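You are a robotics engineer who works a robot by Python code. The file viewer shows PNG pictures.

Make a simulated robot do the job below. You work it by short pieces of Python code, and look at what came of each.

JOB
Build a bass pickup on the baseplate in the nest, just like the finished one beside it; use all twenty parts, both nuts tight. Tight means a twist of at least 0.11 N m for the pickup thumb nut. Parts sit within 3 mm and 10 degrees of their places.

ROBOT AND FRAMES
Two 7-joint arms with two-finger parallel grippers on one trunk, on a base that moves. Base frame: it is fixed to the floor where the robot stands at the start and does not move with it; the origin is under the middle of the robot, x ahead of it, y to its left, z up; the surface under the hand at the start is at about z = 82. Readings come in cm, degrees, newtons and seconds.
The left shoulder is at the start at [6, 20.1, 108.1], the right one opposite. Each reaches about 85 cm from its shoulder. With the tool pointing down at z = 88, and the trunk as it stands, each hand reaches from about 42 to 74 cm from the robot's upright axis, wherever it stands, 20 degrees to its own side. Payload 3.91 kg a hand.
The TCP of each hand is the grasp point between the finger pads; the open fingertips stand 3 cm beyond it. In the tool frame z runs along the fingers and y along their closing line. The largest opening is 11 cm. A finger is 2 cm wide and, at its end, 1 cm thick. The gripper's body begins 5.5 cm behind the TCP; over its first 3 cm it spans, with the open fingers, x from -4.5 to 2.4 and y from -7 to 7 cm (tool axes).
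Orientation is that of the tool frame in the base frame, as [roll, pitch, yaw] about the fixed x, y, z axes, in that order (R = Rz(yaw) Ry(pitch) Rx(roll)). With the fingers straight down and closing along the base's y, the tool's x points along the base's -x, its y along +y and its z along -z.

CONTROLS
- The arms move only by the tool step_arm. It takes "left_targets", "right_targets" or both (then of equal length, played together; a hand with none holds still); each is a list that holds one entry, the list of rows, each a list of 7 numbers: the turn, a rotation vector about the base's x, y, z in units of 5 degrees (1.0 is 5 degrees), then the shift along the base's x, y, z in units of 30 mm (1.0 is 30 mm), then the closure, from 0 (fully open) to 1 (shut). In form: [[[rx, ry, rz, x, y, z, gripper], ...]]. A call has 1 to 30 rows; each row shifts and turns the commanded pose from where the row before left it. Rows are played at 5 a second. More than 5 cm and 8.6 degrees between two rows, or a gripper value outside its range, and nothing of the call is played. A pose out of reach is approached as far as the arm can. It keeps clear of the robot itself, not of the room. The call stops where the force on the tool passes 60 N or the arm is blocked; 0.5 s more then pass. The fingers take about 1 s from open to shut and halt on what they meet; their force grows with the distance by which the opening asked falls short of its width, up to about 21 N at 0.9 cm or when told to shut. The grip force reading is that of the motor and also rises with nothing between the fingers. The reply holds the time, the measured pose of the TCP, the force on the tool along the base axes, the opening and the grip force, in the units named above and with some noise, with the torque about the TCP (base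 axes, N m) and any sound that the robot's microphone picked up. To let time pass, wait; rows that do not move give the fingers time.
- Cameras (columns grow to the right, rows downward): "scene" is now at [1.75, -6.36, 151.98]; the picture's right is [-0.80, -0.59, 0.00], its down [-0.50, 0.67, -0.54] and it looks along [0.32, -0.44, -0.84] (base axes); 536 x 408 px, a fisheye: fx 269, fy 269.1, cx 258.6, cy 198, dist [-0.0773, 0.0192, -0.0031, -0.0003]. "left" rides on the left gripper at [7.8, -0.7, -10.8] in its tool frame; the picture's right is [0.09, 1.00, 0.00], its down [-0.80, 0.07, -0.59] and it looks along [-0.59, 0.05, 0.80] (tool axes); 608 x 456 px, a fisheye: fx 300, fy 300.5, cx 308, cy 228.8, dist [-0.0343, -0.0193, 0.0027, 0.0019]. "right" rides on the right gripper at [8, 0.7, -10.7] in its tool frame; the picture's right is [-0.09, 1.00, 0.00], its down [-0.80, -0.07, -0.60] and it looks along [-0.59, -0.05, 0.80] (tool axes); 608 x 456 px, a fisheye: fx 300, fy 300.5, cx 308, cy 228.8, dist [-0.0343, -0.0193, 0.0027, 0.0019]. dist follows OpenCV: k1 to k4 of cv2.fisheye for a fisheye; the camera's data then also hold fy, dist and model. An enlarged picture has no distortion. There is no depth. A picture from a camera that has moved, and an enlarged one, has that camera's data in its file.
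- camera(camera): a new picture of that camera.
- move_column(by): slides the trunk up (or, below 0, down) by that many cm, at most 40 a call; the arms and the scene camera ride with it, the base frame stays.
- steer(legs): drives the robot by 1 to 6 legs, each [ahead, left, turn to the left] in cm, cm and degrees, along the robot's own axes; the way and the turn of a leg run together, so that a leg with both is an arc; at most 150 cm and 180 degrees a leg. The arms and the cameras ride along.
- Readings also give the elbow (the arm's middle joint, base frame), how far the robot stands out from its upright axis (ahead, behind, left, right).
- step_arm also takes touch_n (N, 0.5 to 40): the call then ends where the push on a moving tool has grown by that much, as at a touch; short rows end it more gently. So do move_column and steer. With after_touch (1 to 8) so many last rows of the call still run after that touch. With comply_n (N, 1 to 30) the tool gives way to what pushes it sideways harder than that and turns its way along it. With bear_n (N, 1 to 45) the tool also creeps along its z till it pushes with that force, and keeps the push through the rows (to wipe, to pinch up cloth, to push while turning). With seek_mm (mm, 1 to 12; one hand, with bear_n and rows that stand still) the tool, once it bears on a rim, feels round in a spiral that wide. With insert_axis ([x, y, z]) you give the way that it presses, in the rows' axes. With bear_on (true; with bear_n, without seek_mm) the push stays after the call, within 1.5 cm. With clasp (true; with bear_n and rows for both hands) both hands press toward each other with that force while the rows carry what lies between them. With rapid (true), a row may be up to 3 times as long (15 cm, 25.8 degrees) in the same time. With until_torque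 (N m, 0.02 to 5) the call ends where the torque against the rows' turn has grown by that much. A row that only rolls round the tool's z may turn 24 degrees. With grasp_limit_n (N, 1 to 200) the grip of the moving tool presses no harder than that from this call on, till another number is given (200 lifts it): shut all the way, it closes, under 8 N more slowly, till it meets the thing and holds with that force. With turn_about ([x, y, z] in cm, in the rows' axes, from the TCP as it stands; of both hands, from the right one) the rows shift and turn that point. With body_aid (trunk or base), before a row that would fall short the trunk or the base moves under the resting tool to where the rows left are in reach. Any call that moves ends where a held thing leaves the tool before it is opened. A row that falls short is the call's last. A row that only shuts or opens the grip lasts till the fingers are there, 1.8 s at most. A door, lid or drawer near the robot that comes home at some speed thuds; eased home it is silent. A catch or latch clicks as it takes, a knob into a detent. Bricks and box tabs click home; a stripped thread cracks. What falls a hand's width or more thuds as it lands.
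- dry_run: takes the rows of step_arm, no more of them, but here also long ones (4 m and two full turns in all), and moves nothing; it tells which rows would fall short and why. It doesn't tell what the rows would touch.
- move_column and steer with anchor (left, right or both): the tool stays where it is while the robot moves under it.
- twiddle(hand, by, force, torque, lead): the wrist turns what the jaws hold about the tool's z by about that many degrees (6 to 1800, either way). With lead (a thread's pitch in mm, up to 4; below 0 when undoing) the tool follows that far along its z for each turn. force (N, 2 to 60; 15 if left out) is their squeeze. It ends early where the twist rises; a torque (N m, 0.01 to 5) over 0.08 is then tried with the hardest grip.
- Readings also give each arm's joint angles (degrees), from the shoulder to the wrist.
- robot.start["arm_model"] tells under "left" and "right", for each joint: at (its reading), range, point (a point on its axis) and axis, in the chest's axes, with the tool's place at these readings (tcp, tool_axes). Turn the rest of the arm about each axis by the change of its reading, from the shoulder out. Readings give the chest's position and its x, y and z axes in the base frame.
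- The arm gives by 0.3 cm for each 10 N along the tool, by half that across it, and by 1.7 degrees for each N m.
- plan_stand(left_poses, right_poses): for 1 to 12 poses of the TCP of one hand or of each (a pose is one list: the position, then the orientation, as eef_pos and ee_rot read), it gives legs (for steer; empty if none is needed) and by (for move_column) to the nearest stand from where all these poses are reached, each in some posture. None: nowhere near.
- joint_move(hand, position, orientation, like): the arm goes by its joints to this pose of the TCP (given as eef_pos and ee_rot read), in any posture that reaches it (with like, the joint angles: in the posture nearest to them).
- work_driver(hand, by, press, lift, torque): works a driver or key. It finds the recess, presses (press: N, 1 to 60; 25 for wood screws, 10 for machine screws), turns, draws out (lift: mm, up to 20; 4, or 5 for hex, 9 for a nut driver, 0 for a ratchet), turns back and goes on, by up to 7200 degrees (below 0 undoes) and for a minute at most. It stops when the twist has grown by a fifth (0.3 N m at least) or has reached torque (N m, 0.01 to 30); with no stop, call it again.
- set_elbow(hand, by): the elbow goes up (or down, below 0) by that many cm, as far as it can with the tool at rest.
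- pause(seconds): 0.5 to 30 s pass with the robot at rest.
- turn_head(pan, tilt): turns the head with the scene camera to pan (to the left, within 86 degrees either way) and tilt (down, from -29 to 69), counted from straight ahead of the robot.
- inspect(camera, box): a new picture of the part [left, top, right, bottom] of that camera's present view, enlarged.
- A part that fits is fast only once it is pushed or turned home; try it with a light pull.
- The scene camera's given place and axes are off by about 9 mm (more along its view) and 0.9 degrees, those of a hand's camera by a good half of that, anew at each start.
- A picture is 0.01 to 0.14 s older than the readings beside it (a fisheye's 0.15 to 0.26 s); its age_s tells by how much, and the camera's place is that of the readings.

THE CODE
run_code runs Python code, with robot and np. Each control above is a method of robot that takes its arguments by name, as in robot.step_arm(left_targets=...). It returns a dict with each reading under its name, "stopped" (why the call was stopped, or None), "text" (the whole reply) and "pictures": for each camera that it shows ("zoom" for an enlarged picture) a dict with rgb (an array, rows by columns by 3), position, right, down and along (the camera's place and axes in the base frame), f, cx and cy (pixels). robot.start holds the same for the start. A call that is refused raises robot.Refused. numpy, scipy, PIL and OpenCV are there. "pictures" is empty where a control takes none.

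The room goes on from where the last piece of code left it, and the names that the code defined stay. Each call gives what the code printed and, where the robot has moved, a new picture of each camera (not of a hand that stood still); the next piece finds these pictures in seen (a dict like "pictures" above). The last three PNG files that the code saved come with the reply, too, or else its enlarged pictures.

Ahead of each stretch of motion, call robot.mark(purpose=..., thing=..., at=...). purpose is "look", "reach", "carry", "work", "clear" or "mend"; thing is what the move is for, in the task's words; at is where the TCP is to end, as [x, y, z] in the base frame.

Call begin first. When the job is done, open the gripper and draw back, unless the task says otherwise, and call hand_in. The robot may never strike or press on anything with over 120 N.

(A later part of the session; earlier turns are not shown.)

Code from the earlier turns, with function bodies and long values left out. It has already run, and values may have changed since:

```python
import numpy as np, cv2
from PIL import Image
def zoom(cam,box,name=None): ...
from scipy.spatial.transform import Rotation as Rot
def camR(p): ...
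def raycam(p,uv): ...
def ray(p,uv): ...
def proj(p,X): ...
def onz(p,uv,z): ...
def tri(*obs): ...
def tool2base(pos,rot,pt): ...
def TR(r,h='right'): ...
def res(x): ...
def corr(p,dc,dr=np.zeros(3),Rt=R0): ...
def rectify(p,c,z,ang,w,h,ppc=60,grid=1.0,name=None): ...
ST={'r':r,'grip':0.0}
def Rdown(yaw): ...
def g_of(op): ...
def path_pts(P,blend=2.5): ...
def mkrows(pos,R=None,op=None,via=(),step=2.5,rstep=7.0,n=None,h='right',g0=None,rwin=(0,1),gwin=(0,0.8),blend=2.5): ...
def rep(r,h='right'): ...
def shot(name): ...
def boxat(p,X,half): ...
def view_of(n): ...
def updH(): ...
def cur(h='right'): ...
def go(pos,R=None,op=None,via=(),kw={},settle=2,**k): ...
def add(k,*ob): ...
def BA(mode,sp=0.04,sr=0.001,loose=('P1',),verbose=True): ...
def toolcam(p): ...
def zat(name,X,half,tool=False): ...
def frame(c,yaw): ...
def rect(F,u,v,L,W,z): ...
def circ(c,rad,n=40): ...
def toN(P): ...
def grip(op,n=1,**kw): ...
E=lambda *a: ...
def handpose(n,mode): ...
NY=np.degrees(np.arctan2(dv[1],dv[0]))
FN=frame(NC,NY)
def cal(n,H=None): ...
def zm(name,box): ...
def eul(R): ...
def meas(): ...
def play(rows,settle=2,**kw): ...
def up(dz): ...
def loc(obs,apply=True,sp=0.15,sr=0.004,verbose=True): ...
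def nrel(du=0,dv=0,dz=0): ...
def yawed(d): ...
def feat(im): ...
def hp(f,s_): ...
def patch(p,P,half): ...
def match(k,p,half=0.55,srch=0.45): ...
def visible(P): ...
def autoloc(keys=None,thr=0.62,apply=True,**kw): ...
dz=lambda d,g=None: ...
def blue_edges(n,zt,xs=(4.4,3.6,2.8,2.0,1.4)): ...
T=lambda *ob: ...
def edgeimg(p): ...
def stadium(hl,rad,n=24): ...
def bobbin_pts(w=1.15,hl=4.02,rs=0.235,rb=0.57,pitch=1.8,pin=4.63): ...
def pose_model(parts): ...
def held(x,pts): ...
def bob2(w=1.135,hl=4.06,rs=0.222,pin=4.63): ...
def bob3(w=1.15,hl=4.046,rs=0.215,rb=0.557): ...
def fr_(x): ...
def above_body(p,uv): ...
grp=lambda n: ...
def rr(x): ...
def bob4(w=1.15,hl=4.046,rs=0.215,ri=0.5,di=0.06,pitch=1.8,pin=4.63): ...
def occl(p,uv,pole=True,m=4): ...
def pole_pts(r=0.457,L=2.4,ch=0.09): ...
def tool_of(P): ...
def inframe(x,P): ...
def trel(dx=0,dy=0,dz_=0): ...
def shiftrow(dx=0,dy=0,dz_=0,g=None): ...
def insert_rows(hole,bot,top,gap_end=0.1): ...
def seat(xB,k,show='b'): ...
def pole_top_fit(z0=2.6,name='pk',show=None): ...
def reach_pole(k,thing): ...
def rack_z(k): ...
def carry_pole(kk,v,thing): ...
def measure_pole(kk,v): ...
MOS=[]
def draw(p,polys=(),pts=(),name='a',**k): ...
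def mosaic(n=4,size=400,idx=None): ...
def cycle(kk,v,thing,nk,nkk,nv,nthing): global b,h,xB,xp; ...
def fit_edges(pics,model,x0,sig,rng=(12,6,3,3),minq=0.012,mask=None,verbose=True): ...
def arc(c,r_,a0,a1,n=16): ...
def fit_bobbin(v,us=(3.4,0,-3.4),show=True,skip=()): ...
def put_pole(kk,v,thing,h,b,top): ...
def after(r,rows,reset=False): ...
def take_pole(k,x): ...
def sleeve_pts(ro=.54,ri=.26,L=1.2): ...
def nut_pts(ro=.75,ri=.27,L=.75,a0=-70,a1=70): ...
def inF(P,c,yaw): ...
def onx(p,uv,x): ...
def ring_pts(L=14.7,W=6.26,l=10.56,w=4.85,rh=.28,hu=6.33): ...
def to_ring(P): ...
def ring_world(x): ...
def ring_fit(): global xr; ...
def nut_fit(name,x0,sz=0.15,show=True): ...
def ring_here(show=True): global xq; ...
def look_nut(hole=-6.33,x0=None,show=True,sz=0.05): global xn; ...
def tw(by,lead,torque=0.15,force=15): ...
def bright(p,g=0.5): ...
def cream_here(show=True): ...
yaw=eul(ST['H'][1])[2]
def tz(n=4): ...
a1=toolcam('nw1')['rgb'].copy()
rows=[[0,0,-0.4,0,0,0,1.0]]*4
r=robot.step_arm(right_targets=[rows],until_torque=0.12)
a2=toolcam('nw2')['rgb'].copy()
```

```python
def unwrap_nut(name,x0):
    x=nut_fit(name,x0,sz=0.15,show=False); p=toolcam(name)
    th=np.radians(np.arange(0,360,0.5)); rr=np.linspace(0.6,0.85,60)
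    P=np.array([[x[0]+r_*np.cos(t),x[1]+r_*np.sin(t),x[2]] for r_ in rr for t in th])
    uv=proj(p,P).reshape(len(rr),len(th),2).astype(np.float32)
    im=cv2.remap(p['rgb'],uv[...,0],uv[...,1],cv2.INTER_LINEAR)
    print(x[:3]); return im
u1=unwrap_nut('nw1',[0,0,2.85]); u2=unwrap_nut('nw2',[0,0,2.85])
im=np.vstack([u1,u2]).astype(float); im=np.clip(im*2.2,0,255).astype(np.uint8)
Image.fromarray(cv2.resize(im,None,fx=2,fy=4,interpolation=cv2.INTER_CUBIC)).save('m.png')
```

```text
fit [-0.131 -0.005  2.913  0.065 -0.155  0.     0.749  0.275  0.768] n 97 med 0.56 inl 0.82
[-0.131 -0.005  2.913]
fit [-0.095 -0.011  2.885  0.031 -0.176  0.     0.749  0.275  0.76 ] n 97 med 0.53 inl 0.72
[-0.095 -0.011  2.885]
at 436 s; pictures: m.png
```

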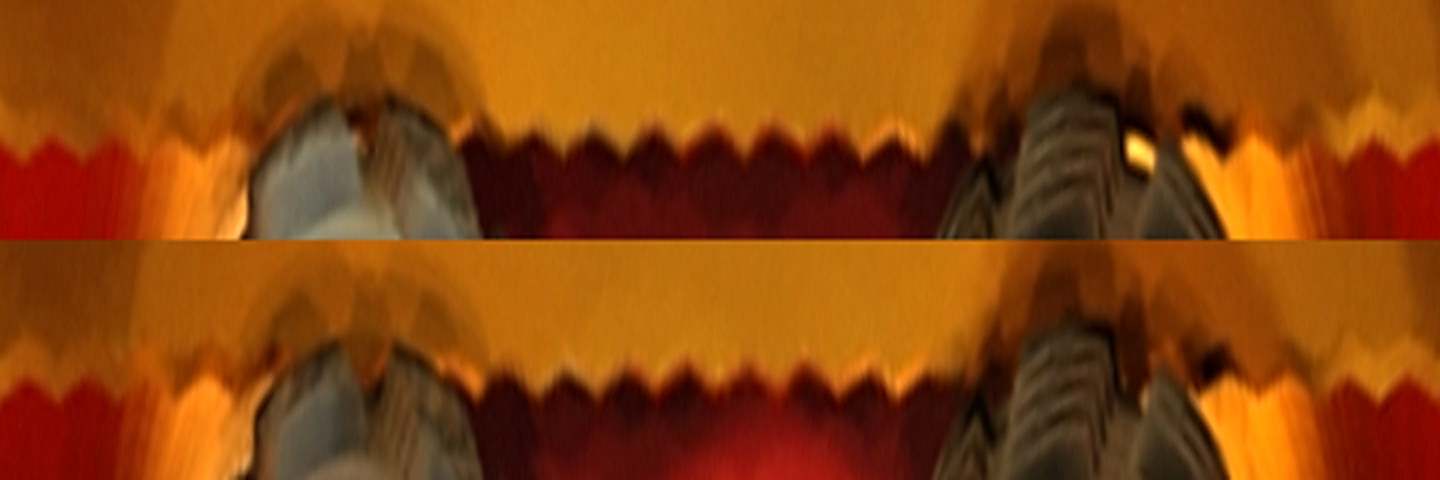

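```python
robot.mark(purpose='work',thing='first thumb nut',at=[float(v) for v in ST['H'][0]])
t_hold=tz(3)
grip(2.0,settle=1); t0=tz(3)
grip(0,settle=1); t1=tz(2)
rows=[[0,0,-0.6,0,0,0,1.0]]*7
r=robot.step_arm(right_targets=[rows],until_torque=0.13); after(r,rows)
print(r['stopped'], r['right_ft_torque']); print(r['text'][:600])
```

```text
torque z [0.05 0.08 0.04] mean [-0.073 -0.023  0.057  1.4   -2.5   -0.367]
t 437.4 pos [25.7, -60.31, 88.31] rot [-180.0, 0.1, -11.4] F [0.26, -0.79, -0.04] T [0.0, 0.06, -0.01] open 1.99 gf 0.0 stop None []
  H [ 25.402 -60.374  88.159] [179.851  -0.082 -11.177] meas-H [0.205 0.033 0.213] [ 0.195  0.152 -0.197] nest [-6.324 -0.045 88.159]
torque z [-0.01 -0.02  0.03] mean [-0.007  0.     0.    -0.433 -0.133 -0.   ]
t 439.3 pos [25.65, -60.31, 88.32] rot [180.0, 0.2, -11.4] F [-0.27, -0.59, 0.16] T [-0.03, 0.01, 0.05] open 1.4 gf 21.2 stop None []
  H [ 25.402 -60.374  88.159] [179.851  -0.082 -11.177] meas-H [0.157 0.034 0.223] [ 0.201  0.239 -0.173] nest [-6.324 -0.045 88.159]
torque z [0.01 0.05] mean [-0.04   0.035  0.03  -0.95  -0.85   0.   ]
t 442.1 pos [25.64, -60.32, 88.33] rot [179.8, 0.0, -32.3] F [0.2, -3.0, 0.4] T [-0.05, 0.0, 0.07] open 1.34 gf 20.4 stop None []
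  H [ 25.402 -60.374  88.159] [179.851  -0.082 -32.177] meas-H [0.148 0.054 0.144] [-0.018  0.014 -0.045] nest [-6.324 -0.045 88.159]
None [-0.05, 0.0, 0.07]
time: 442.1
left_eef_pos: [35.87, 18.97, 113.97]
left_ee_rot: [180.0, -0.1, 180.0]
left_contact_force: [-0.1, 0.2, 0.7]
left_ft_torque: [-0.03, 0.03, 0.0]
left_opening: 11.01
left_grip_force: 0.2
left_joint angles: [-30.6, 2.9, -12.3, 104.4, -18.7, 79.9, 22.8]
left_elbow: [7.26, 31.21, 139.9]
right_eef_pos: [25.64, -60.32, 88.33]
right_ee_rot: [179.8, 0.0, -32.3]
right_contact_force: [0.2, -3.0, 0.4]
right_ft_torque: [-0.05, 0.0, 0.07]
right_opening: 1.34
right_grip_force: 20.4
right_joint angles: [23.4, 38.6, -58.2, 93.9, 35.1, 47.3, 122.1]
right_elbow: [25.29, -36.97, 130.12]
right joints al
at 442 s; pictures: scene, right
```

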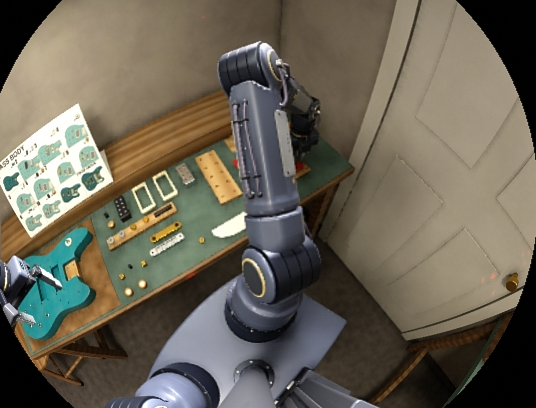

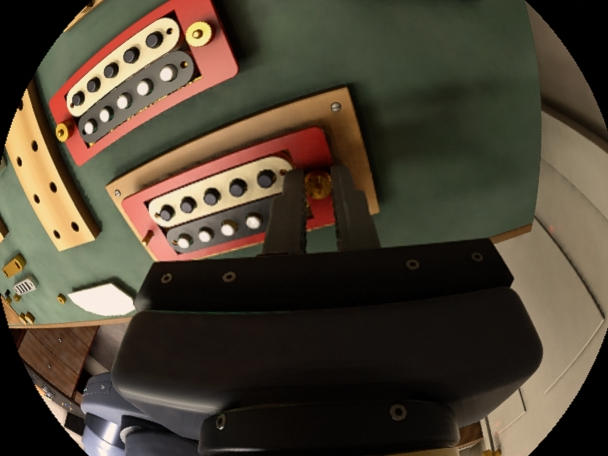

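```python
zat('nv',[0,0,3.0],24,tool=True); xn=nut_fit('nv',[0,0,2.88],sz=0.1,show=False)
t,R=ST['H']; C1=t+R.apply([xn[0],xn[1],0])*[1,1,0]; print('nut axis',C1,toN(C1))
Rg=Rdown(NY+14); tgt=C1-Rg.apply([0.4,0,0])*[1,1,0]; tgt[2]=88.2
robot.mark(purpose='reach',thing='first thumb nut',at=[float(v) for v in tgt])
grip(2.1,settle=0)
go(tgt,Rg,rstep=8.0)
MOS.clear()
zat('nv',[0.4,0,3.0],30,tool=True); xn=nut_fit('nv',[0.4,0,2.93],sz=0.1)
zat('nw',[0.6,0,3.2],60,tool=True); draw(toolcam('nw'),[])
mosaic(2,600)
```

```text
fit [-0.078 -0.012  2.932  0.002 -0.089 -0.     0.749  0.275  0.762] n 96 med 0.83 inl 0.73
nut axis [ 25.342 -60.322  88.159] [-6.293 -0.118 88.159]
t 442.8 pos [25.7, -60.27, 88.33] rot [179.9, 0.1, -32.3] F [-0.24, -1.13, 0.37] T [0.0, 0.0, -0.02] open 2.07 gf 0.0 stop None []
  H [ 25.402 -60.374  88.159] [179.851  -0.082 -32.177] meas-H [0.231 0.081 0.191] [ 0.118  0.138 -0.089] nest [-6.324 -0.045 88.159]
t 447.1 pos [25.46, -60.52, 88.28] rot [-179.5, 0.0, 85.6] F [-0.51, 0.19, -0.33] T [0.03, -0.02, 0.02] open 2.07 gf 0.1 stop None []
  H [ 25.313 -60.721  88.2  ] [180.      0.     85.785] meas-H [0.105 0.161 0.007] [ 0.001  0.437 -0.16 ] nest [-6.682 -0.021 88.2  ]
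fit [ 0.321  0.018  2.836 -0.018 -0.031  0.     0.749  0.275  0.777] n 96 med 0.69 inl 0.89
at 447 s; pictures: scene, right, m.png
```

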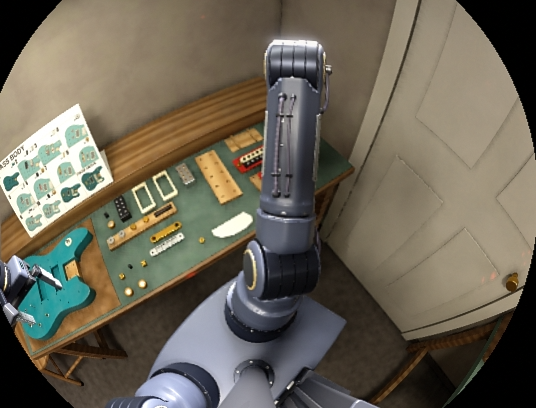

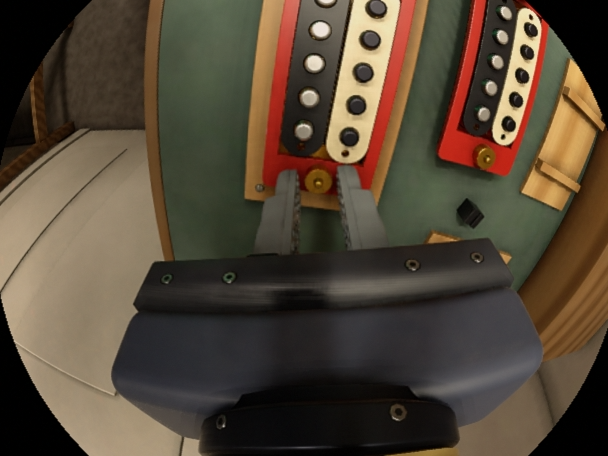

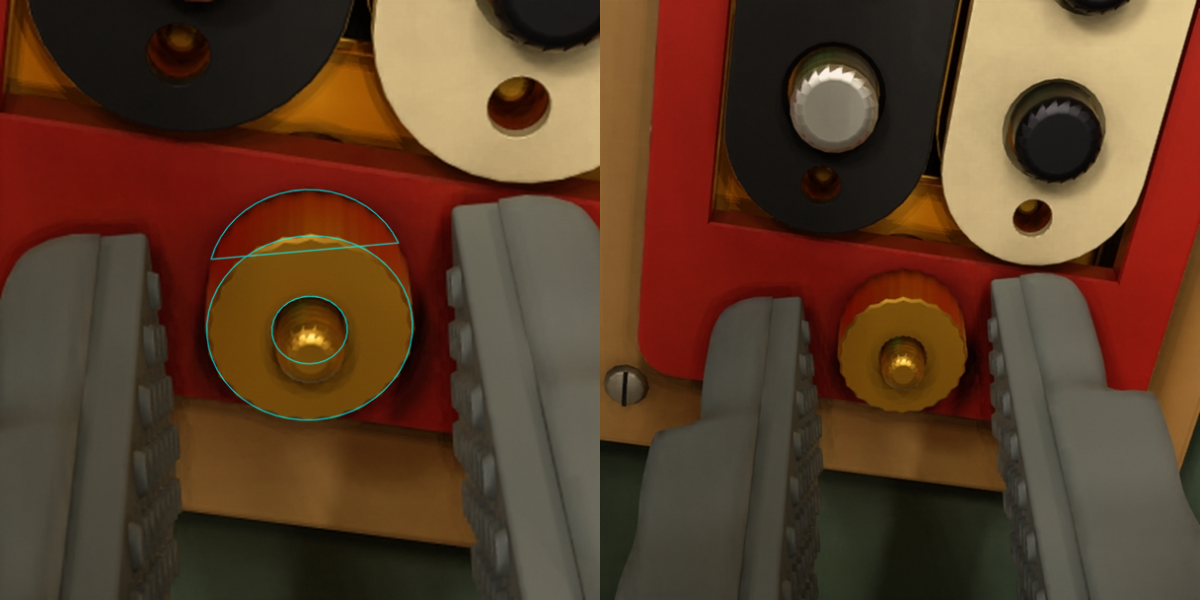

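```python
def turn_rows(C,deg,n,g=1.0,dzz=0.0):
    t=ST['H'][0].copy(); rows=[]; Rz=Rot.from_euler('z',deg/n,degrees=True)
    for i in range(n):
        d=t-C; d[2]=0; s=Rz.apply(d)-d; s[2]=dzz/n; t=t+s
        rows.append([0,0,deg/n/5,*[float(v) for v in s/3],g])
    return rows
robot.mark(purpose='reach',thing='first thumb nut',at=[float(v) for v in trel(-0.08,0,-0.28)])
r=play([shiftrow(-0.08,0,-0.05),shiftrow(0,0,-0.12),shiftrow(0,0,-0.11)],touch_n=3)
MOS.clear()
zat('nv',[0.4,0,2.7],30,tool=True); xn=nut_fit('nv',[0.4,0,2.56],sz=0.1)
mosaic(1,600)
```

```text
t 448.3 pos [25.48, -60.81, 88.08] rot [-179.5, 0.0, 85.5] F [0.23, 0.01, 0.05] T [0.01, -0.03, 0.02] open 2.07 gf 0.2 stop None []
  H [ 25.307 -60.801  87.92 ] [180.      0.     85.785] meas-H [0.106 0.019 0.107] [ 0.043  0.457 -0.249] nest [-6.759 -0.002 87.92 ]
fit [ 0.456 -0.049  2.57   0.013 -0.05  -0.     0.749  0.275  0.769] n 95 med 0.75 inl 0.82
at 448 s; pictures: scene, m.png
```

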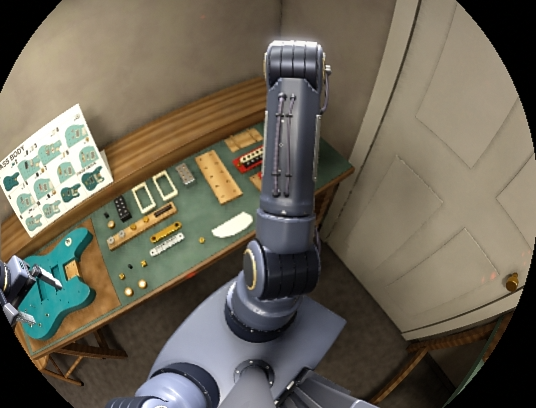

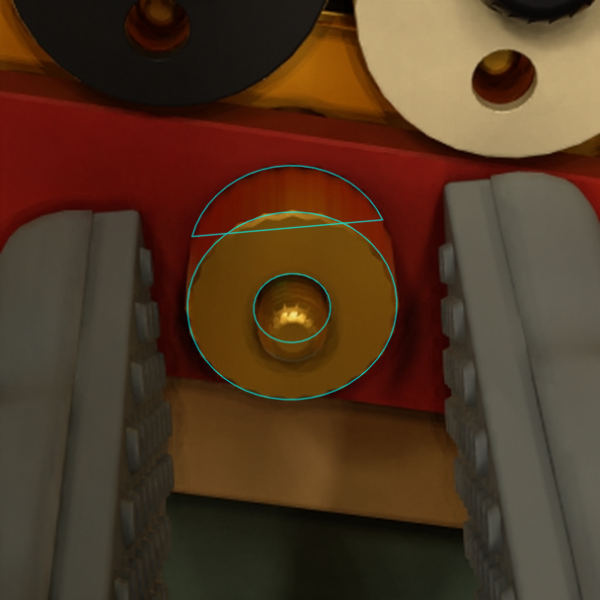

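```python
robot.mark(purpose='work',thing='first thumb nut',at=[float(v) for v in ST['H'][0]])
grip(0,settle=1); tz(2)
zat('k1',[0.45,0,2.7],24,tool=True); xn=nut_fit('k1',[0.45,0,2.57],sz=0.05,show=False)
t,R=ST['H']; C1=t+R.apply([xn[0],0,0])*[1,1,0]
rows=turn_rows(C1,-22,11)
r=robot.step_arm(right_targets=[rows],until_torque=0.16); after(r,rows)
print(r['stopped'], r['right_ft_torque']); print(r['text'][-250:])
zat('k2',[0.45,0,2.7],24,tool=True)
u1=unwrap_nut('k1',xn[:3]); u2=unwrap_nut('k2',xn[:3])
im=np.vstack([u1,u2]).astype(float); im=np.clip(im*1.8,0,255).astype(np.uint8)
Image.fromarray(np.vstack([cv2.resize(im,(1216,400),interpolation=cv2.INTER_CUBIC),np.hstack([toolcam('k1')['rgb'],toolcam('k2')['rgb']])])).save('m.png')
```

```text
t 449.3 pos [25.5, -60.78, 88.09] rot [-179.8, 0.3, 85.5] F [-0.13, 0.01, 0.29] T [-0.02, -0.02, 0.0] open 1.36 gf 20.7 stop None []
  H [ 25.307 -60.801  87.92 ] [180.      0.     85.785] meas-H [0.201 0.03  0.113] [-0.33   0.193 -0.275] nest [-6.759 -0.002 87.92 ]
torque z [ 0.   -0.03] mean [ 0.    -0.01  -0.015  0.05   0.2    0.1  ]
fit [ 0.419 -0.002  2.589  0.02  -0.03   0.     0.749  0.276  0.775] n 97 med 0.78 inl 0.79
t 453.6 pos [25.24, -60.74, 88.02] rot [-179.7, 0.1, 63.8] F [-2.7, -0.1, 0.3] T [-0.04, 0.02, 0.09] open 1.37 gf 20.9 stop None []
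  H [ 25.152 -60.759  87.92 ] [180.      0.     63.785] meas-H [ 0.124 -0.021  0.169] [-0.05   0.3    0.041] nest [-6.768 -0.162 87.92 ]
None [-0.04, 0.02, 0.09]
eft (down, up): [-52.5, 6.5]
robot x, y, heading: [-0.07, -0.08, 0.3]
stands out: [40.9, 28.7, 37.8, 65.9]
chest position: [0.09, -0.07, 108.09]
chest axes: [[1.0, 0.0, -0.001], [0.0, 1.0, 0.0009], [0.001, -0.0009, 1.0]]
head pan, tilt: [-53.6, 56.9]
fit [ 0.4   -0.002  2.626 -0.008 -0.063  0.     0.749  0.276  0.777] n 97 med 0.71 inl 0.79
[ 0.4   -0.002  2.626]
fit [ 0.408 -0.007  2.653 -0.04  -0.121 -0.     0.749  0.275  0.765] n 95 med 0.7 inl 0.82
[ 0.408 -0.007  2.653]
at 454 s; pictures: scene, right, m.png
```

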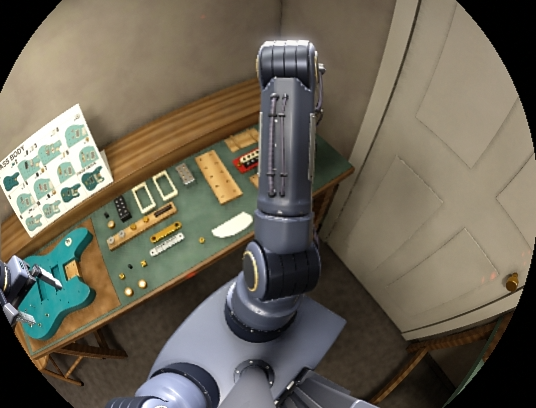

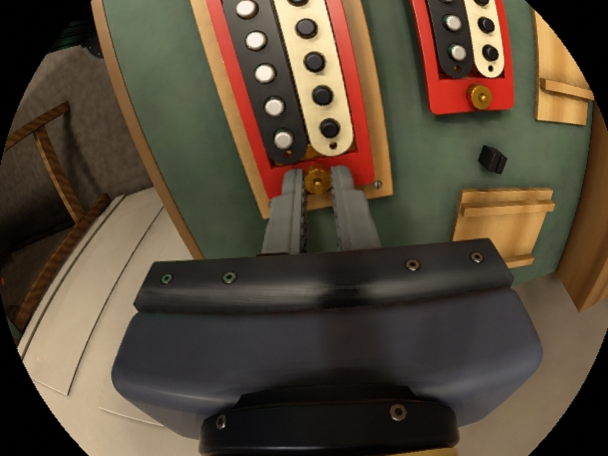

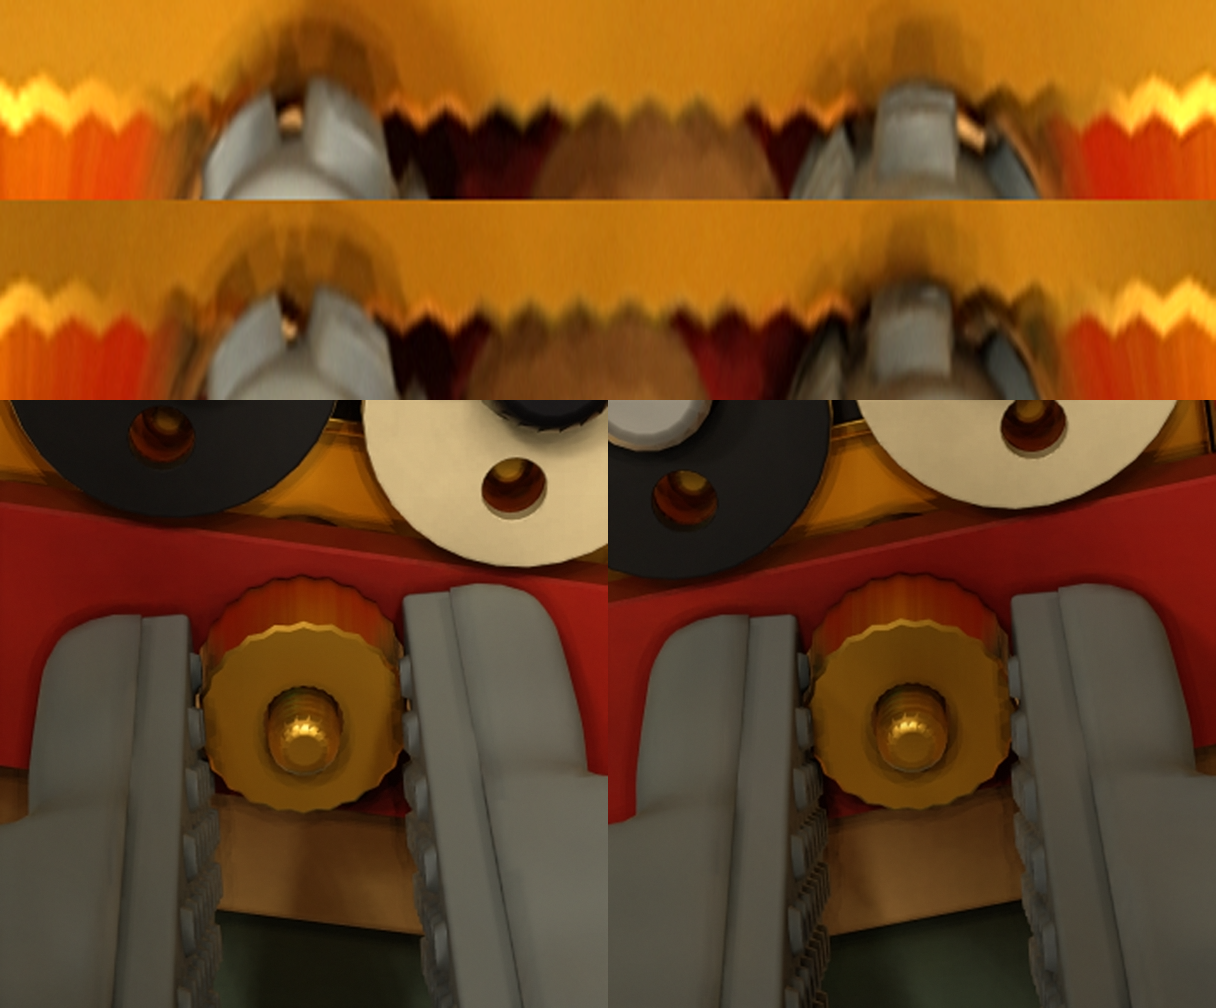

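```python
L=[]
for i in range(14):
    r=robot.step_arm(right_targets=[[[0,0,0,0,0,0,1.0]]]); L.append([r['time']]+r['right_ft_torque']+r['right_contact_force']+[r['right_opening'],r['left_ft_torque'][2]])
L=np.array(L); print(L)
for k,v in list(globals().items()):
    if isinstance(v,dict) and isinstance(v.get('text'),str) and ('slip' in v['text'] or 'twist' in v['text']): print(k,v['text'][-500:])
```

```text
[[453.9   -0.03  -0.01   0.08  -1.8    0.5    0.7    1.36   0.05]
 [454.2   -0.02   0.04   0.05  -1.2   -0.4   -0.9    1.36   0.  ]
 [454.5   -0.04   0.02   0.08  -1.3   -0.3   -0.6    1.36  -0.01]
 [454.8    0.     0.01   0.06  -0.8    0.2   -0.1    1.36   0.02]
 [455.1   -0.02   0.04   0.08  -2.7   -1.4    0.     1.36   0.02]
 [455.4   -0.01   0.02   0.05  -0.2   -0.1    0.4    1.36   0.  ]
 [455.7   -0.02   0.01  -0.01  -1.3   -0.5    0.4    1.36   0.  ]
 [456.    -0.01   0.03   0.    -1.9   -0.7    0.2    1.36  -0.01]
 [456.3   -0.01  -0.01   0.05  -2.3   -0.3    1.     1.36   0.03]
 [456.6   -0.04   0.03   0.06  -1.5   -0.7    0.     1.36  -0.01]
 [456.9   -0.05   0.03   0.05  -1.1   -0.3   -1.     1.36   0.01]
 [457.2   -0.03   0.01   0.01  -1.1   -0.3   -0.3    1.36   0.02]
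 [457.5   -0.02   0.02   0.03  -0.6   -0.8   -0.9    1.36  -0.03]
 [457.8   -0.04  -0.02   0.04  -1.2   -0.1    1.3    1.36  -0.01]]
at 458 s; pictures: scene
```

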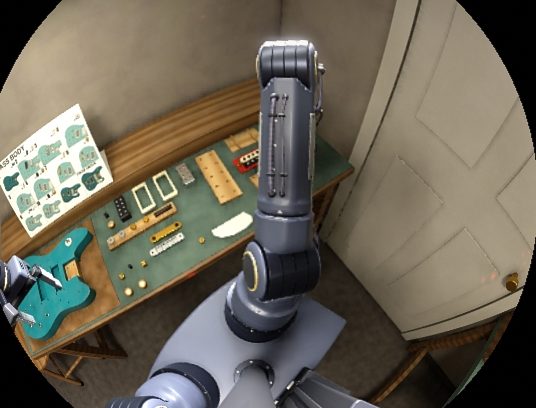

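```python
b=tz(8)
robot.mark(purpose='work',thing='first thumb nut',at=[float(v) for v in ST['H'][0]])
rows=turn_rows(C1,-5,2)
r=robot.step_arm(right_targets=[rows],until_torque=0.10); after(r,rows)
print(r['stopped'], r['right_ft_torque']); print(r['text'][-420:])
tz(4)
```

```text
torque z [0.   0.04 0.06 0.01 0.04 0.06 0.05 0.03] mean [-0.018  0.014  0.036 -1.15  -0.225 -0.037]
t 461.4 pos [25.27, -60.69, 88.02] rot [-179.6, 0.0, 58.7] F [-0.5, 1.7, 0.4] T [-0.03, -0.01, 0.0] open 1.36 gf 21.0 stop None []
  H [ 25.12  -60.741  87.92 ] [180.      0.     58.785] meas-H [0.21  0.047 0.096] [0.152 0.373 0.003] nest [-6.761 -0.198 87.92 ]
None [-0.03, -0.01, 0.0]
 [36.9, 31.6, -36.7, 92.9, 14.9, 43.1, 45.6]
right_elbow: [20.35, -39.86, 131.44]
right joints allow a turn about the tool's z of: [160.0, -270.0]
trunk travel left (down, up): [-52.5, 6.5]
robot x, y, heading: [-0.07, -0.08, 0.3]
stands out: [40.9, 28.7, 37.8, 65.9]
chest position: [0.11, -0.06, 108.09]
chest axes: [[1.0, 0.0001, -0.0012], [-0.0001, 1.0, 0.0007], [0.0012, -0.0007, 1.0]]
head pan, tilt: [-53.6, 56.9]
torque z [ 0.02 -0.02 -0.07 -0.01] mean [ 0.02  -0.025 -0.02   1.3    1.425 -0.525]
at 463 s; pictures: scene, right
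```

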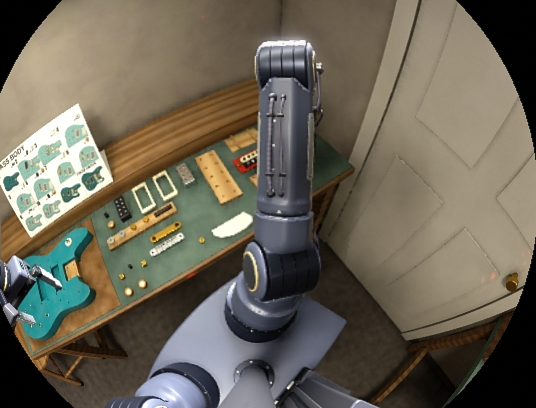

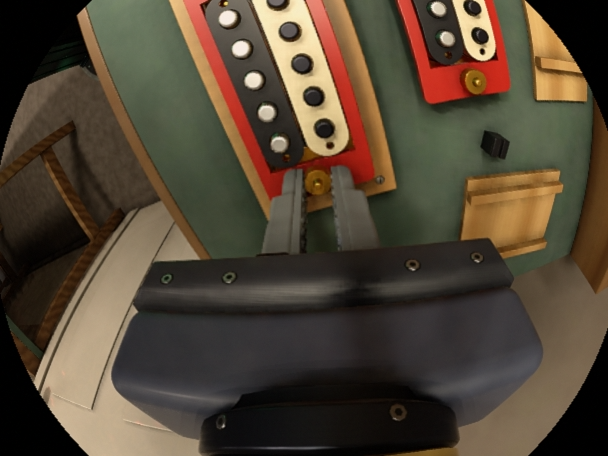

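```python
zat('k3',[0.45,0,2.7],24,tool=True); u3=unwrap_nut('k3',[0.42,0,2.62])
x=nut_fit('k3',[0.42,0,2.62],sz=0.05,show=False); t,R=ST['H']; C1=t+R.apply([x[0],0,0])*[1,1,0]; print(C1)
robot.mark(purpose='work',thing='first thumb nut',at=[float(v) for v in ST['H'][0]])
grip(2.0,settle=0)
play(turn_rows(C1,23,4,g=g_of(2.0)),settle=0)
grip(0,settle=1); b=tz(6)
zat('k4',[0.45,0,2.7],24,tool=True); u4=unwrap_nut('k4',[0.42,0,2.62])
rows=turn_rows(C1,-18,9)
r=robot.step_arm(right_targets=[rows],until_torque=0.11); after(r,rows)
print(r['stopped'], r['right_ft_torque']); print(r['text'][-520:])
tz(4)
zat('k5',[0.45,0,2.7],24,tool=True); u5=unwrap_nut('k5',[0.42,0,2.62])
im=np.vstack([u2,u3,u4,u5]).astype(float); im=np.clip(im*1.8,0,255).astype(np.uint8)
Image.fromarray(cv2.resize(im,(1440,720),interpolation=cv2.INTER_CUBIC)).save('m.png')
```

```text
fit [ 0.361  0.001  2.639 -0.037  0.001 -0.     0.749  0.275  0.785] n 93 med 0.87 inl 0.7
[0.361 0.001 2.639]
fit [ 0.37   0.001  2.623 -0.023  0.012 -0.     0.749  0.275  0.785] n 95 med 0.9 inl 0.73
[ 25.312 -60.425  87.92 ]
t 464.1 pos [25.35, -60.62, 88.06] rot [-179.8, 0.1, 58.8] F [0.55, 0.42, -0.01] T [-0.01, 0.03, 0.03] open 1.97 gf 0.0 stop None []
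  H [ 25.12  -60.741  87.92 ] [180.      0.     58.785] meas-H [0.237 0.138 0.076] [-0.017  0.213 -0.009] nest [-6.761 -0.198 87.92 ]
t 465.3 pos [25.47, -60.57, 88.02] rot [-179.9, 0.4, 81.9] F [-0.2, -0.8, -0.2] T [0.01, -0.04, -0.03] open 1.97 gf 0.1 stop None []
  H [ 25.259 -60.791  87.92 ] [180.      0.     81.785] meas-H [0.2   0.151 0.113] [-0.335  0.183  0.179] nest [-6.765 -0.05  87.92 ]
t 466.4 pos [25.5, -60.56, 88.02] rot [-179.7, 0.2, 81.4] F [-0.06, 0.04, 0.24] T [0.0, 0.03, 0.03] open 1.4 gf 21.2 stop None []
  H [ 25.259 -60.791  87.92 ] [180.      0.     81.785] meas-H [0.162 0.207 0.106] [-0.179  0.239 -0.314] nest [-6.765 -0.05  87.92 ]
torque z [0.02 0.   0.   0.   0.01 0.01] mean [ 0.013  0.005  0.007 -0.117 -0.117 -0.283]
fit [ 0.266 -0.001  2.634 -0.01  -0.113  0.     0.749  0.275  0.769] n 93 med 0.7 inl 0.72
[ 0.266 -0.001  2.634]
t 471.0 pos [25.46, -60.58, 88.01] rot [-179.6, 0.2, 69.5] F [-2.6, -0.8, -0.3] T [-0.05, -0.02, -0.02] open 1.42 gf 20.7 stop stopped in row 7 (right hand): the torque grew by the amount asked; the commanded pose is now the measured one []
  (pose taken from readings; command was [ 25.149 -60.756  87.92 ] )
  H [ 25.34  -60.745  87.88 ] [-179.642    0.196   69.485] meas-H [0.07 0.11 0.12] [0. 0. 0.] nest [-6.696  0.013 87.88 ]
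stopped in row 7 (right hand): the torque grew by the amount asked; the commanded pose is now the measured one [-0.05, -0.02, -0.02]
38.3, 31.1, -34.3, 92.9, 12.6, 42.6, 36.8]
right_elbow: [19.54, -40.12, 131.62]
right joints allow a turn about the tool's z of: [170.0, -260.0]
trunk travel left (down, up): [-52.5, 6.5]
robot x, y, heading: [-0.07, -0.08, 0.3]
stands out: [40.9, 28.7, 37.8, 65.9]
chest position: [0.09, -0.07, 108.09]
chest axes: [[1.0, 0.0, -0.001], [0.0, 1.0, 0.0009], [0.001, -0.0009, 1.0]]
head pan, tilt: [-53.6, 56.9]
stopped in row 7 (right hand): the torque grew by the amount asked; the commanded pose is now the measured one
torque z [-0.05 -0.08 -0.04 -0.02] mean [-0.013 -0.04  -0.048 -1.75  -0.35   0.2  ]
fit [ 0.29   0.     2.627  0.022 -0.105  0.     0.749  0.275  0.77 ] n 96 med 0.89 inl 0.71
[0.29  0.    2.627]
at 472 s; pictures: scene, right, m.png
```

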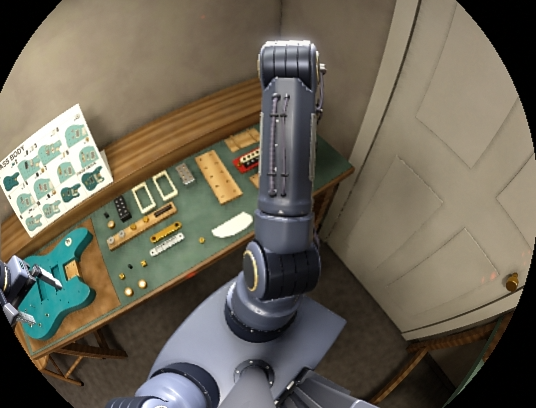

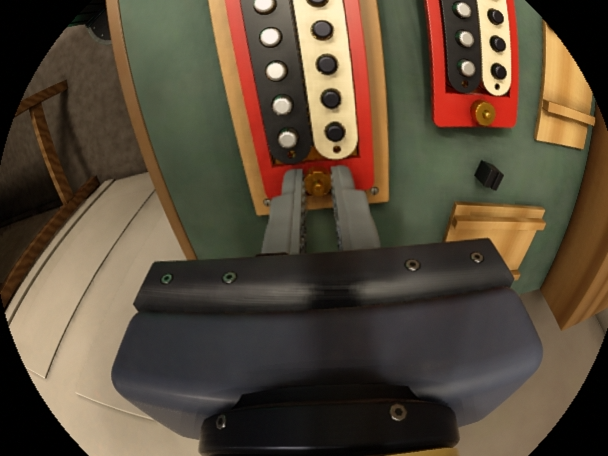

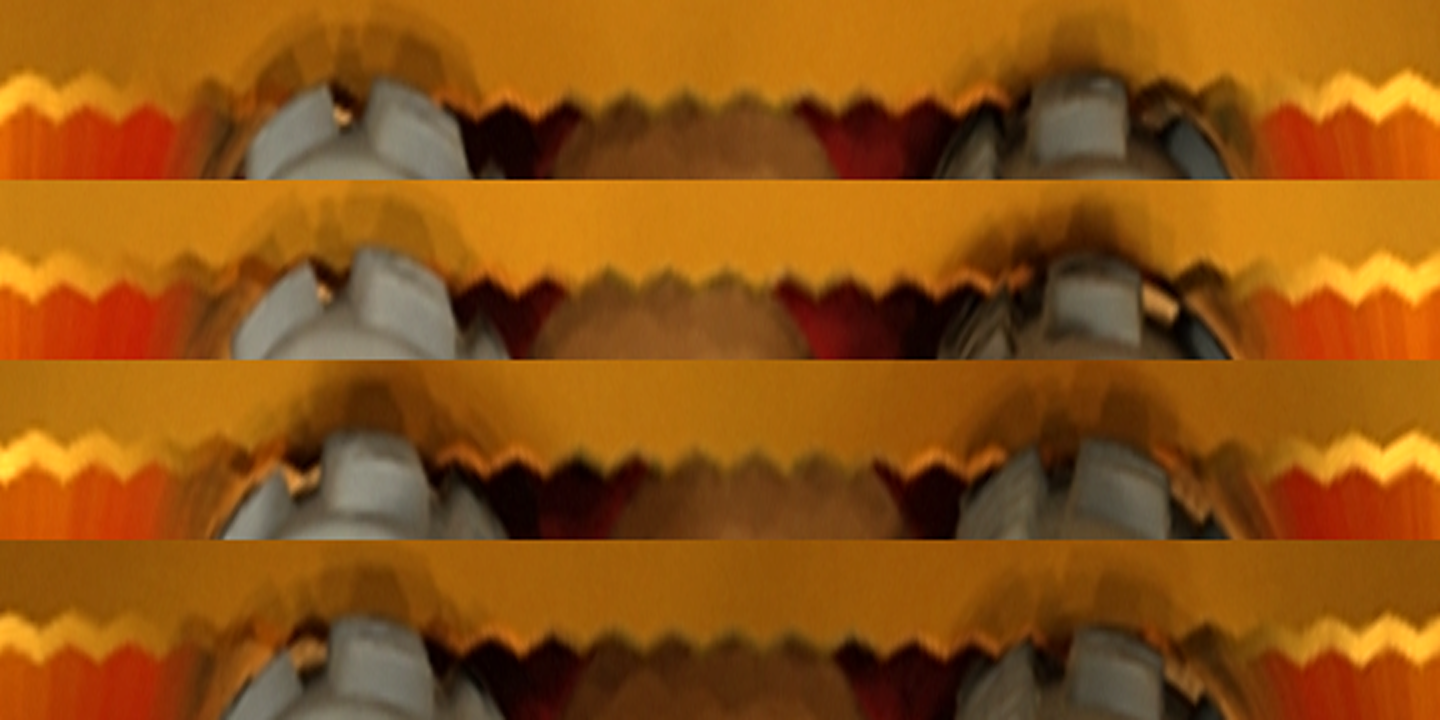

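```python
def knurl(name,x0):
    import io,contextlib
    with contextlib.redirect_stdout(io.StringIO()):
        x=nut_fit(name,x0,sz=0.1,show=False)
    p=toolcam(name); out=[]
    for lo,hi in ((135,225),(-30,30)):
        th=np.radians(np.arange(lo,hi,0.5)); rr=np.linspace(0.70,0.79,12)
        P=np.array([[x[0]+r_*np.cos(t),x[1]+r_*np.sin(t),x[2]] for r_ in rr for t in th])
        uv=proj(p,P).reshape(len(rr),len(th),2).astype(np.float32)
        im=cv2.remap(p['rgb'],uv[...,0],uv[...,1],cv2.INTER_LINEAR).astype(float)[...,1].mean(0)
        im-=np.polyval(np.polyfit(th,im,2),th); c=(im*np.hanning(len(th))*np.exp(24j*th)).sum()
        out.append(np.degrees(np.angle(c))/24)
    return np.array(out)
Y={'nw1':-3.0,'nw2':-11.2,'k1':85.5,'k2':63.8,'k3':58.7,'k4':81.4,'k5':69.5}
for n,y in Y.items():
    ph=knurl(n,[-0.1,0,2.9] if n[0]=='n' else [0.36,0,2.62]); print(n,ph,'abs',(y-ph)%15)
```

```text
nw1 [5.733 5.879] abs [6.267 6.121]
nw2 [-0.834 -0.548] abs [4.634 4.348]
k1 [4.313 4.598] abs [6.187 5.902]
k2 [-1.024 -0.595] abs [4.824 4.395]
k3 [-5.484 -6.621] abs [4.184 5.321]
k4 [1.314 0.861] abs [5.086 5.539]
k5 [-4.499 -5.054] abs [13.999 14.554]
at 472 s; pictures: none, as the robot has not moved
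```

```python
b=tz(8)
t,R=ST['H']; C1=t+R.apply([0.28,0,0])*[1,1,0]
rows=turn_rows(C1,-9.5,7)
r=robot.step_arm(right_targets=[rows],until_torque=round(0.135-b,3)); after(r,rows)
print(r['stopped'], r['right_ft_torque'])
tz(4)
MOS.clear(); zat('k6',[0.45,0,2.7],24,tool=True); y=ST['r']['right_ee_rot'][2]; ph=knurl('k6',[0.29,0,2.62]); print(y,ph,'abs',(y-ph)%15)
zat('nw',[0.6,0,3.0],40,tool=True); draw(toolcam('nw'),[]); mosaic(1,600)
```

```text
torque z [-0.02  0.01 -0.03 -0.01 -0.04 -0.01 -0.03 -0.03] mean [-0.027 -0.033 -0.02  -1.2   -0.275  0.088]
t 475.6 pos [25.46, -60.58, 88.01] rot [-179.5, 0.0, 67.9] F [-1.4, 0.1, -0.3] T [0.0, -0.06, -0.06] open 1.42 gf 20.8 stop stopped in row 3 (right hand): the torque grew by the amount asked; the commanded pose is now the measured one []
  (pose taken from readings; command was [ 25.299 -60.725  87.88 ] )
  H [ 25.356 -60.715  87.897] [-179.522    0.03    67.913] meas-H [0.07 0.11 0.12] [0. 0. 0.] nest [-6.662  0.018 87.897]
stopped in row 3 (right hand): the torque grew by the amount asked; the commanded pose is now the measured one [0.0, -0.06, -0.06]
torque z [-0.05 -0.06 -0.08 -0.06] mean [-0.033 -0.02  -0.062 -1.375  0.05   0.05 ]
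68.0 [-5.305 -5.587] abs [13.305 13.587]
at 477 s; pictures: scene, m.png
```

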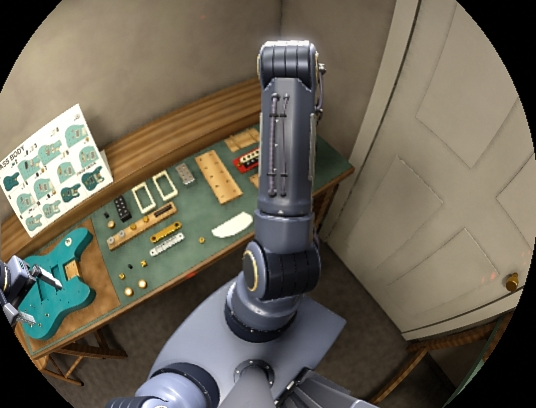

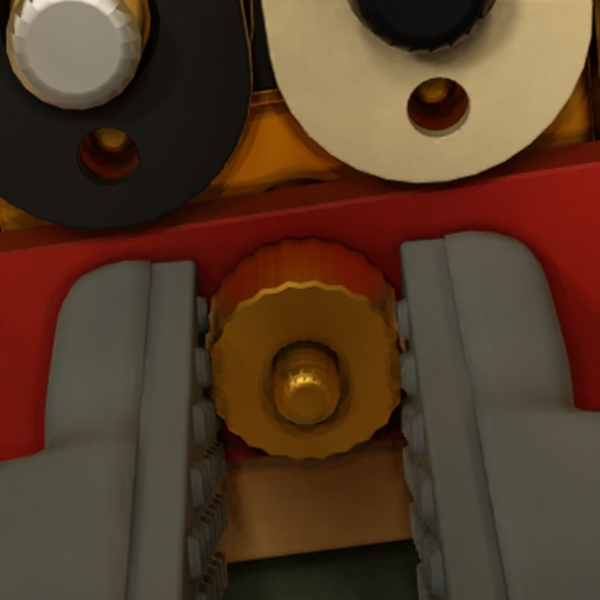

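```python
t,R=ST['H']; C1=t+R.apply([0.28,0,0])*[1,1,0]
base=turn_rows(C1,-6,1)[0]; w=np.array([1,1.2,1.2,1.2,1,0.7,0.4,0.2]); w/=w.sum()
rows=[[float(v*k) for v in base[:6]]+[1.0] for k in w]
r=robot.step_arm(right_targets=[rows],until_torque=0.26); after(r,rows)
print(r['stopped'], r['right_ft_torque'])
tz(3)
MOS.clear(); zat('k7',[0.45,0,2.7],24,tool=True); y=ST['r']['right_ee_rot'][2]; ph=knurl('k7',[0.29,0,2.62]); print(y,ph,'abs',(y-ph)%15)
zat('nw',[0.6,0,3.0],40,tool=True); draw(toolcam('nw'),[]); mosaic(1,600)
```

```text
t 479.2 pos [25.44, -60.57, 88.01] rot [-179.3, -0.1, 62.2] F [-1.9, -0.9, -0.5] T [-0.03, -0.02, 0.21] open 1.42 gf 20.9 stop None []
  H [ 25.329 -60.702  87.897] [-179.522    0.03    61.913] meas-H [0.063 0.077 0.102] [0.135 0.155 0.325] nest [-6.659 -0.011 87.897]
None [-0.03, -0.02, 0.21]
torque z [0.11 0.11 0.11] mean [-0.017 -0.037  0.11  -2.033  0.7    0.4  ]
62.2 [-6.14  -6.225] abs [8.34  8.425]
at 480 s; pictures: scene, right, m.png
```

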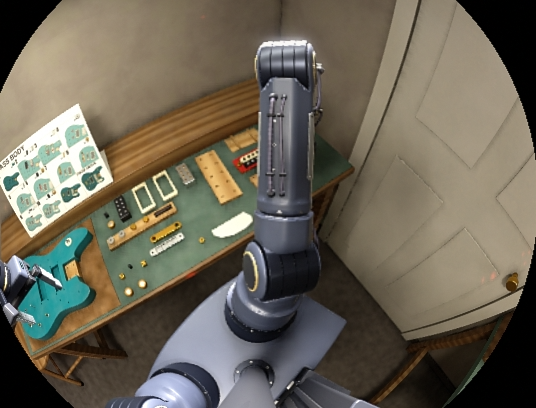

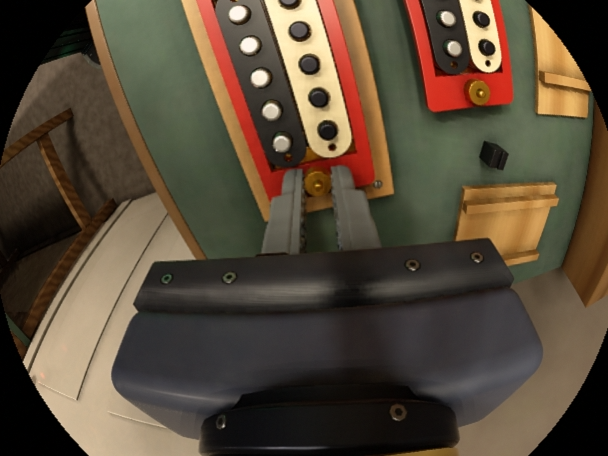

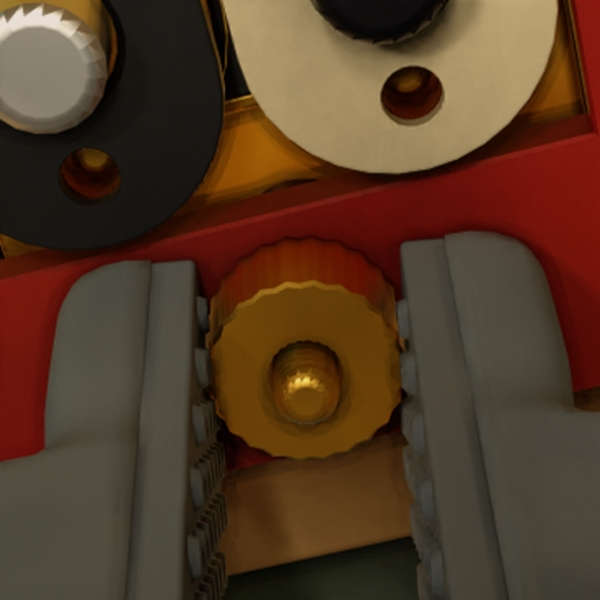

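```python
robot.mark(purpose='clear',thing='first thumb nut',at=[float(v) for v in up(5)])
g=g_of(2.6)
play([shiftrow(0,0,0,g),shiftrow(-0.08,0,0.15,g),shiftrow(-0.02,0,0.8,g)],settle=0)
N2=np.array([32.28,-20.93,82.45])
tgt=np.array([N2[0],N2[1],88.0])
robot.mark(purpose='reach',thing='second thumb nut',at=[float(v) for v in tgt])
p0=ST['H'][0]
go(tgt,NY,op=2.6,via=[p0+[0,0,5.5],np.array([N2[0]-0.5,N2[1]-3,93.5])],step=3.0)
MOS.clear()
c=tool_of(N2); print(c)
zat('nv',c+[0,0,0.3],30,tool=True); draw(toolcam('nv'),[]); mosaic(1,600)
```

```text
t 481.6 pos [25.34, -60.62, 88.9] rot [-179.7, 0.2, 62.1] F [-0.5, 0.0, 0.0] T [-0.01, -0.03, -0.02] open 2.61 gf 0.0 stop None []
  H [ 25.282 -60.79   88.847] [-179.522    0.03    61.913] meas-H [0.071 0.08  0.049] [-0.288 -0.092  0.191] nest [-6.757 -0.028 88.847]
t 486.8 pos [32.35, -20.77, 88.13] rot [179.9, 0.0, 71.8] F [0.16, 0.14, 0.13] T [0.0, 0.04, -0.02] open 2.61 gf 0.1 stop None []
  H [ 32.28 -20.93  88.  ] [-180.       0.      71.785] meas-H [0.083 0.12  0.11 ] [-0.036 -0.094  0.027] nest [33.293 -5.841 88.   ]
[ 0.   -0.    5.55]
at 487 s; pictures: scene, right, m.png
```

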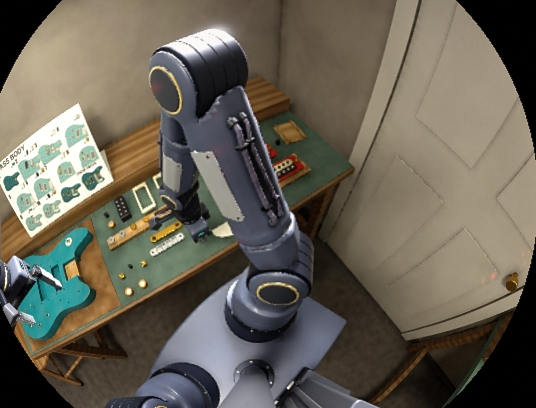

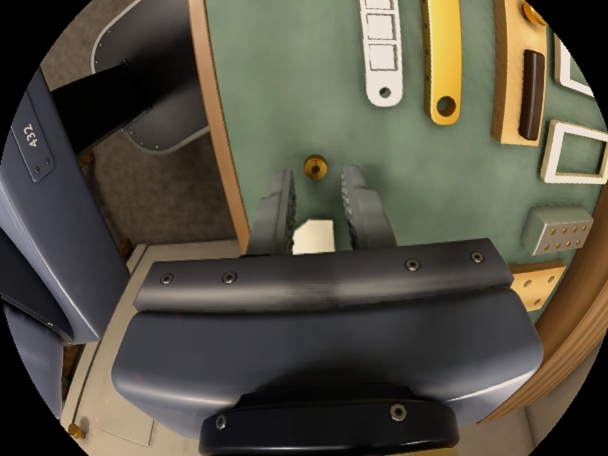

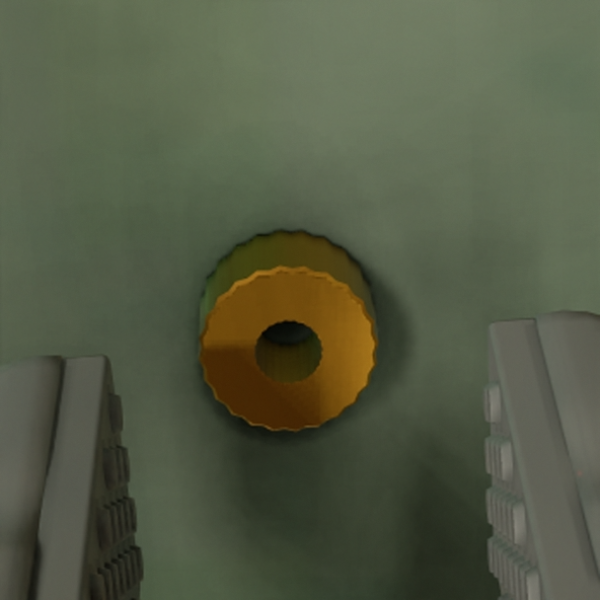

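```python
MOS.clear()
xn=nut_fit('nv',[-0.1,-0.1,5.55],sz=0.25)
t,R=ST['H']; print('nut top',t+R.apply(xn[:3]))
xn2=nut_fit('nv',[-0.1,-0.1,5.55],sz=0.02,show=False); print(t+R.apply(xn2[:3]))
mosaic(1,600)
```

```text
fit [-0.241 -0.129  5.673 -0.007 -0.001 -0.     0.749  0.276  0.784] n 98 med 0.6 inl 0.87
nut top [ 32.082 -21.119  82.327]
fit [-0.187 -0.123  5.554 -0.035  0.006 -0.     0.749  0.275  0.776] n 98 med 0.54 inl 0.89
[ 32.104 -21.069  82.446]
at 487 s; pictures: m.png
```

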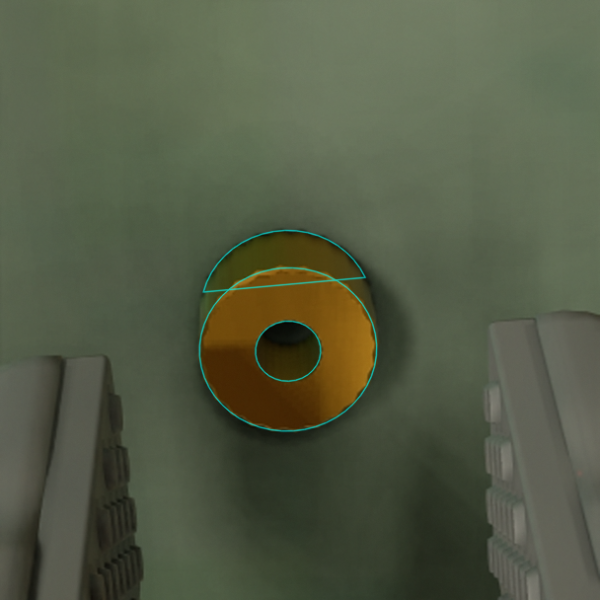

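```python
tgt=np.array([32.09,-21.09,85.22])
robot.mark(purpose='reach',thing='second thumb nut',at=[float(v) for v in tgt])
go(tgt,NY,via=[tgt+[0,0,1.5]],step=0.8,blend=0.7)
MOS.clear()
zat('nv',[0,0,3.0],28,tool=True); xn=nut_fit('nv',[0,0,2.85],sz=0.15); mosaic(1,600)
```

```text
t 488.3 pos [32.17, -21.05, 85.32] rot [179.9, 0.0, 71.8] F [-0.1, 0.03, -0.46] T [0.02, 0.04, -0.01] open 2.61 gf 0.1 stop None []
  H [ 32.09 -21.09  85.22] [180.      0.     71.785] meas-H [ 0.106 -0.015  0.111] [-0.089 -0.105  0.034] nest [33.082 -5.971 85.22 ]
fit [ 0.138 -0.109  2.885  0.012 -0.001  0.     0.749  0.276  0.779] n 98 med 0.62 inl 0.85
at 488 s; pictures: scene, right, m.png
```

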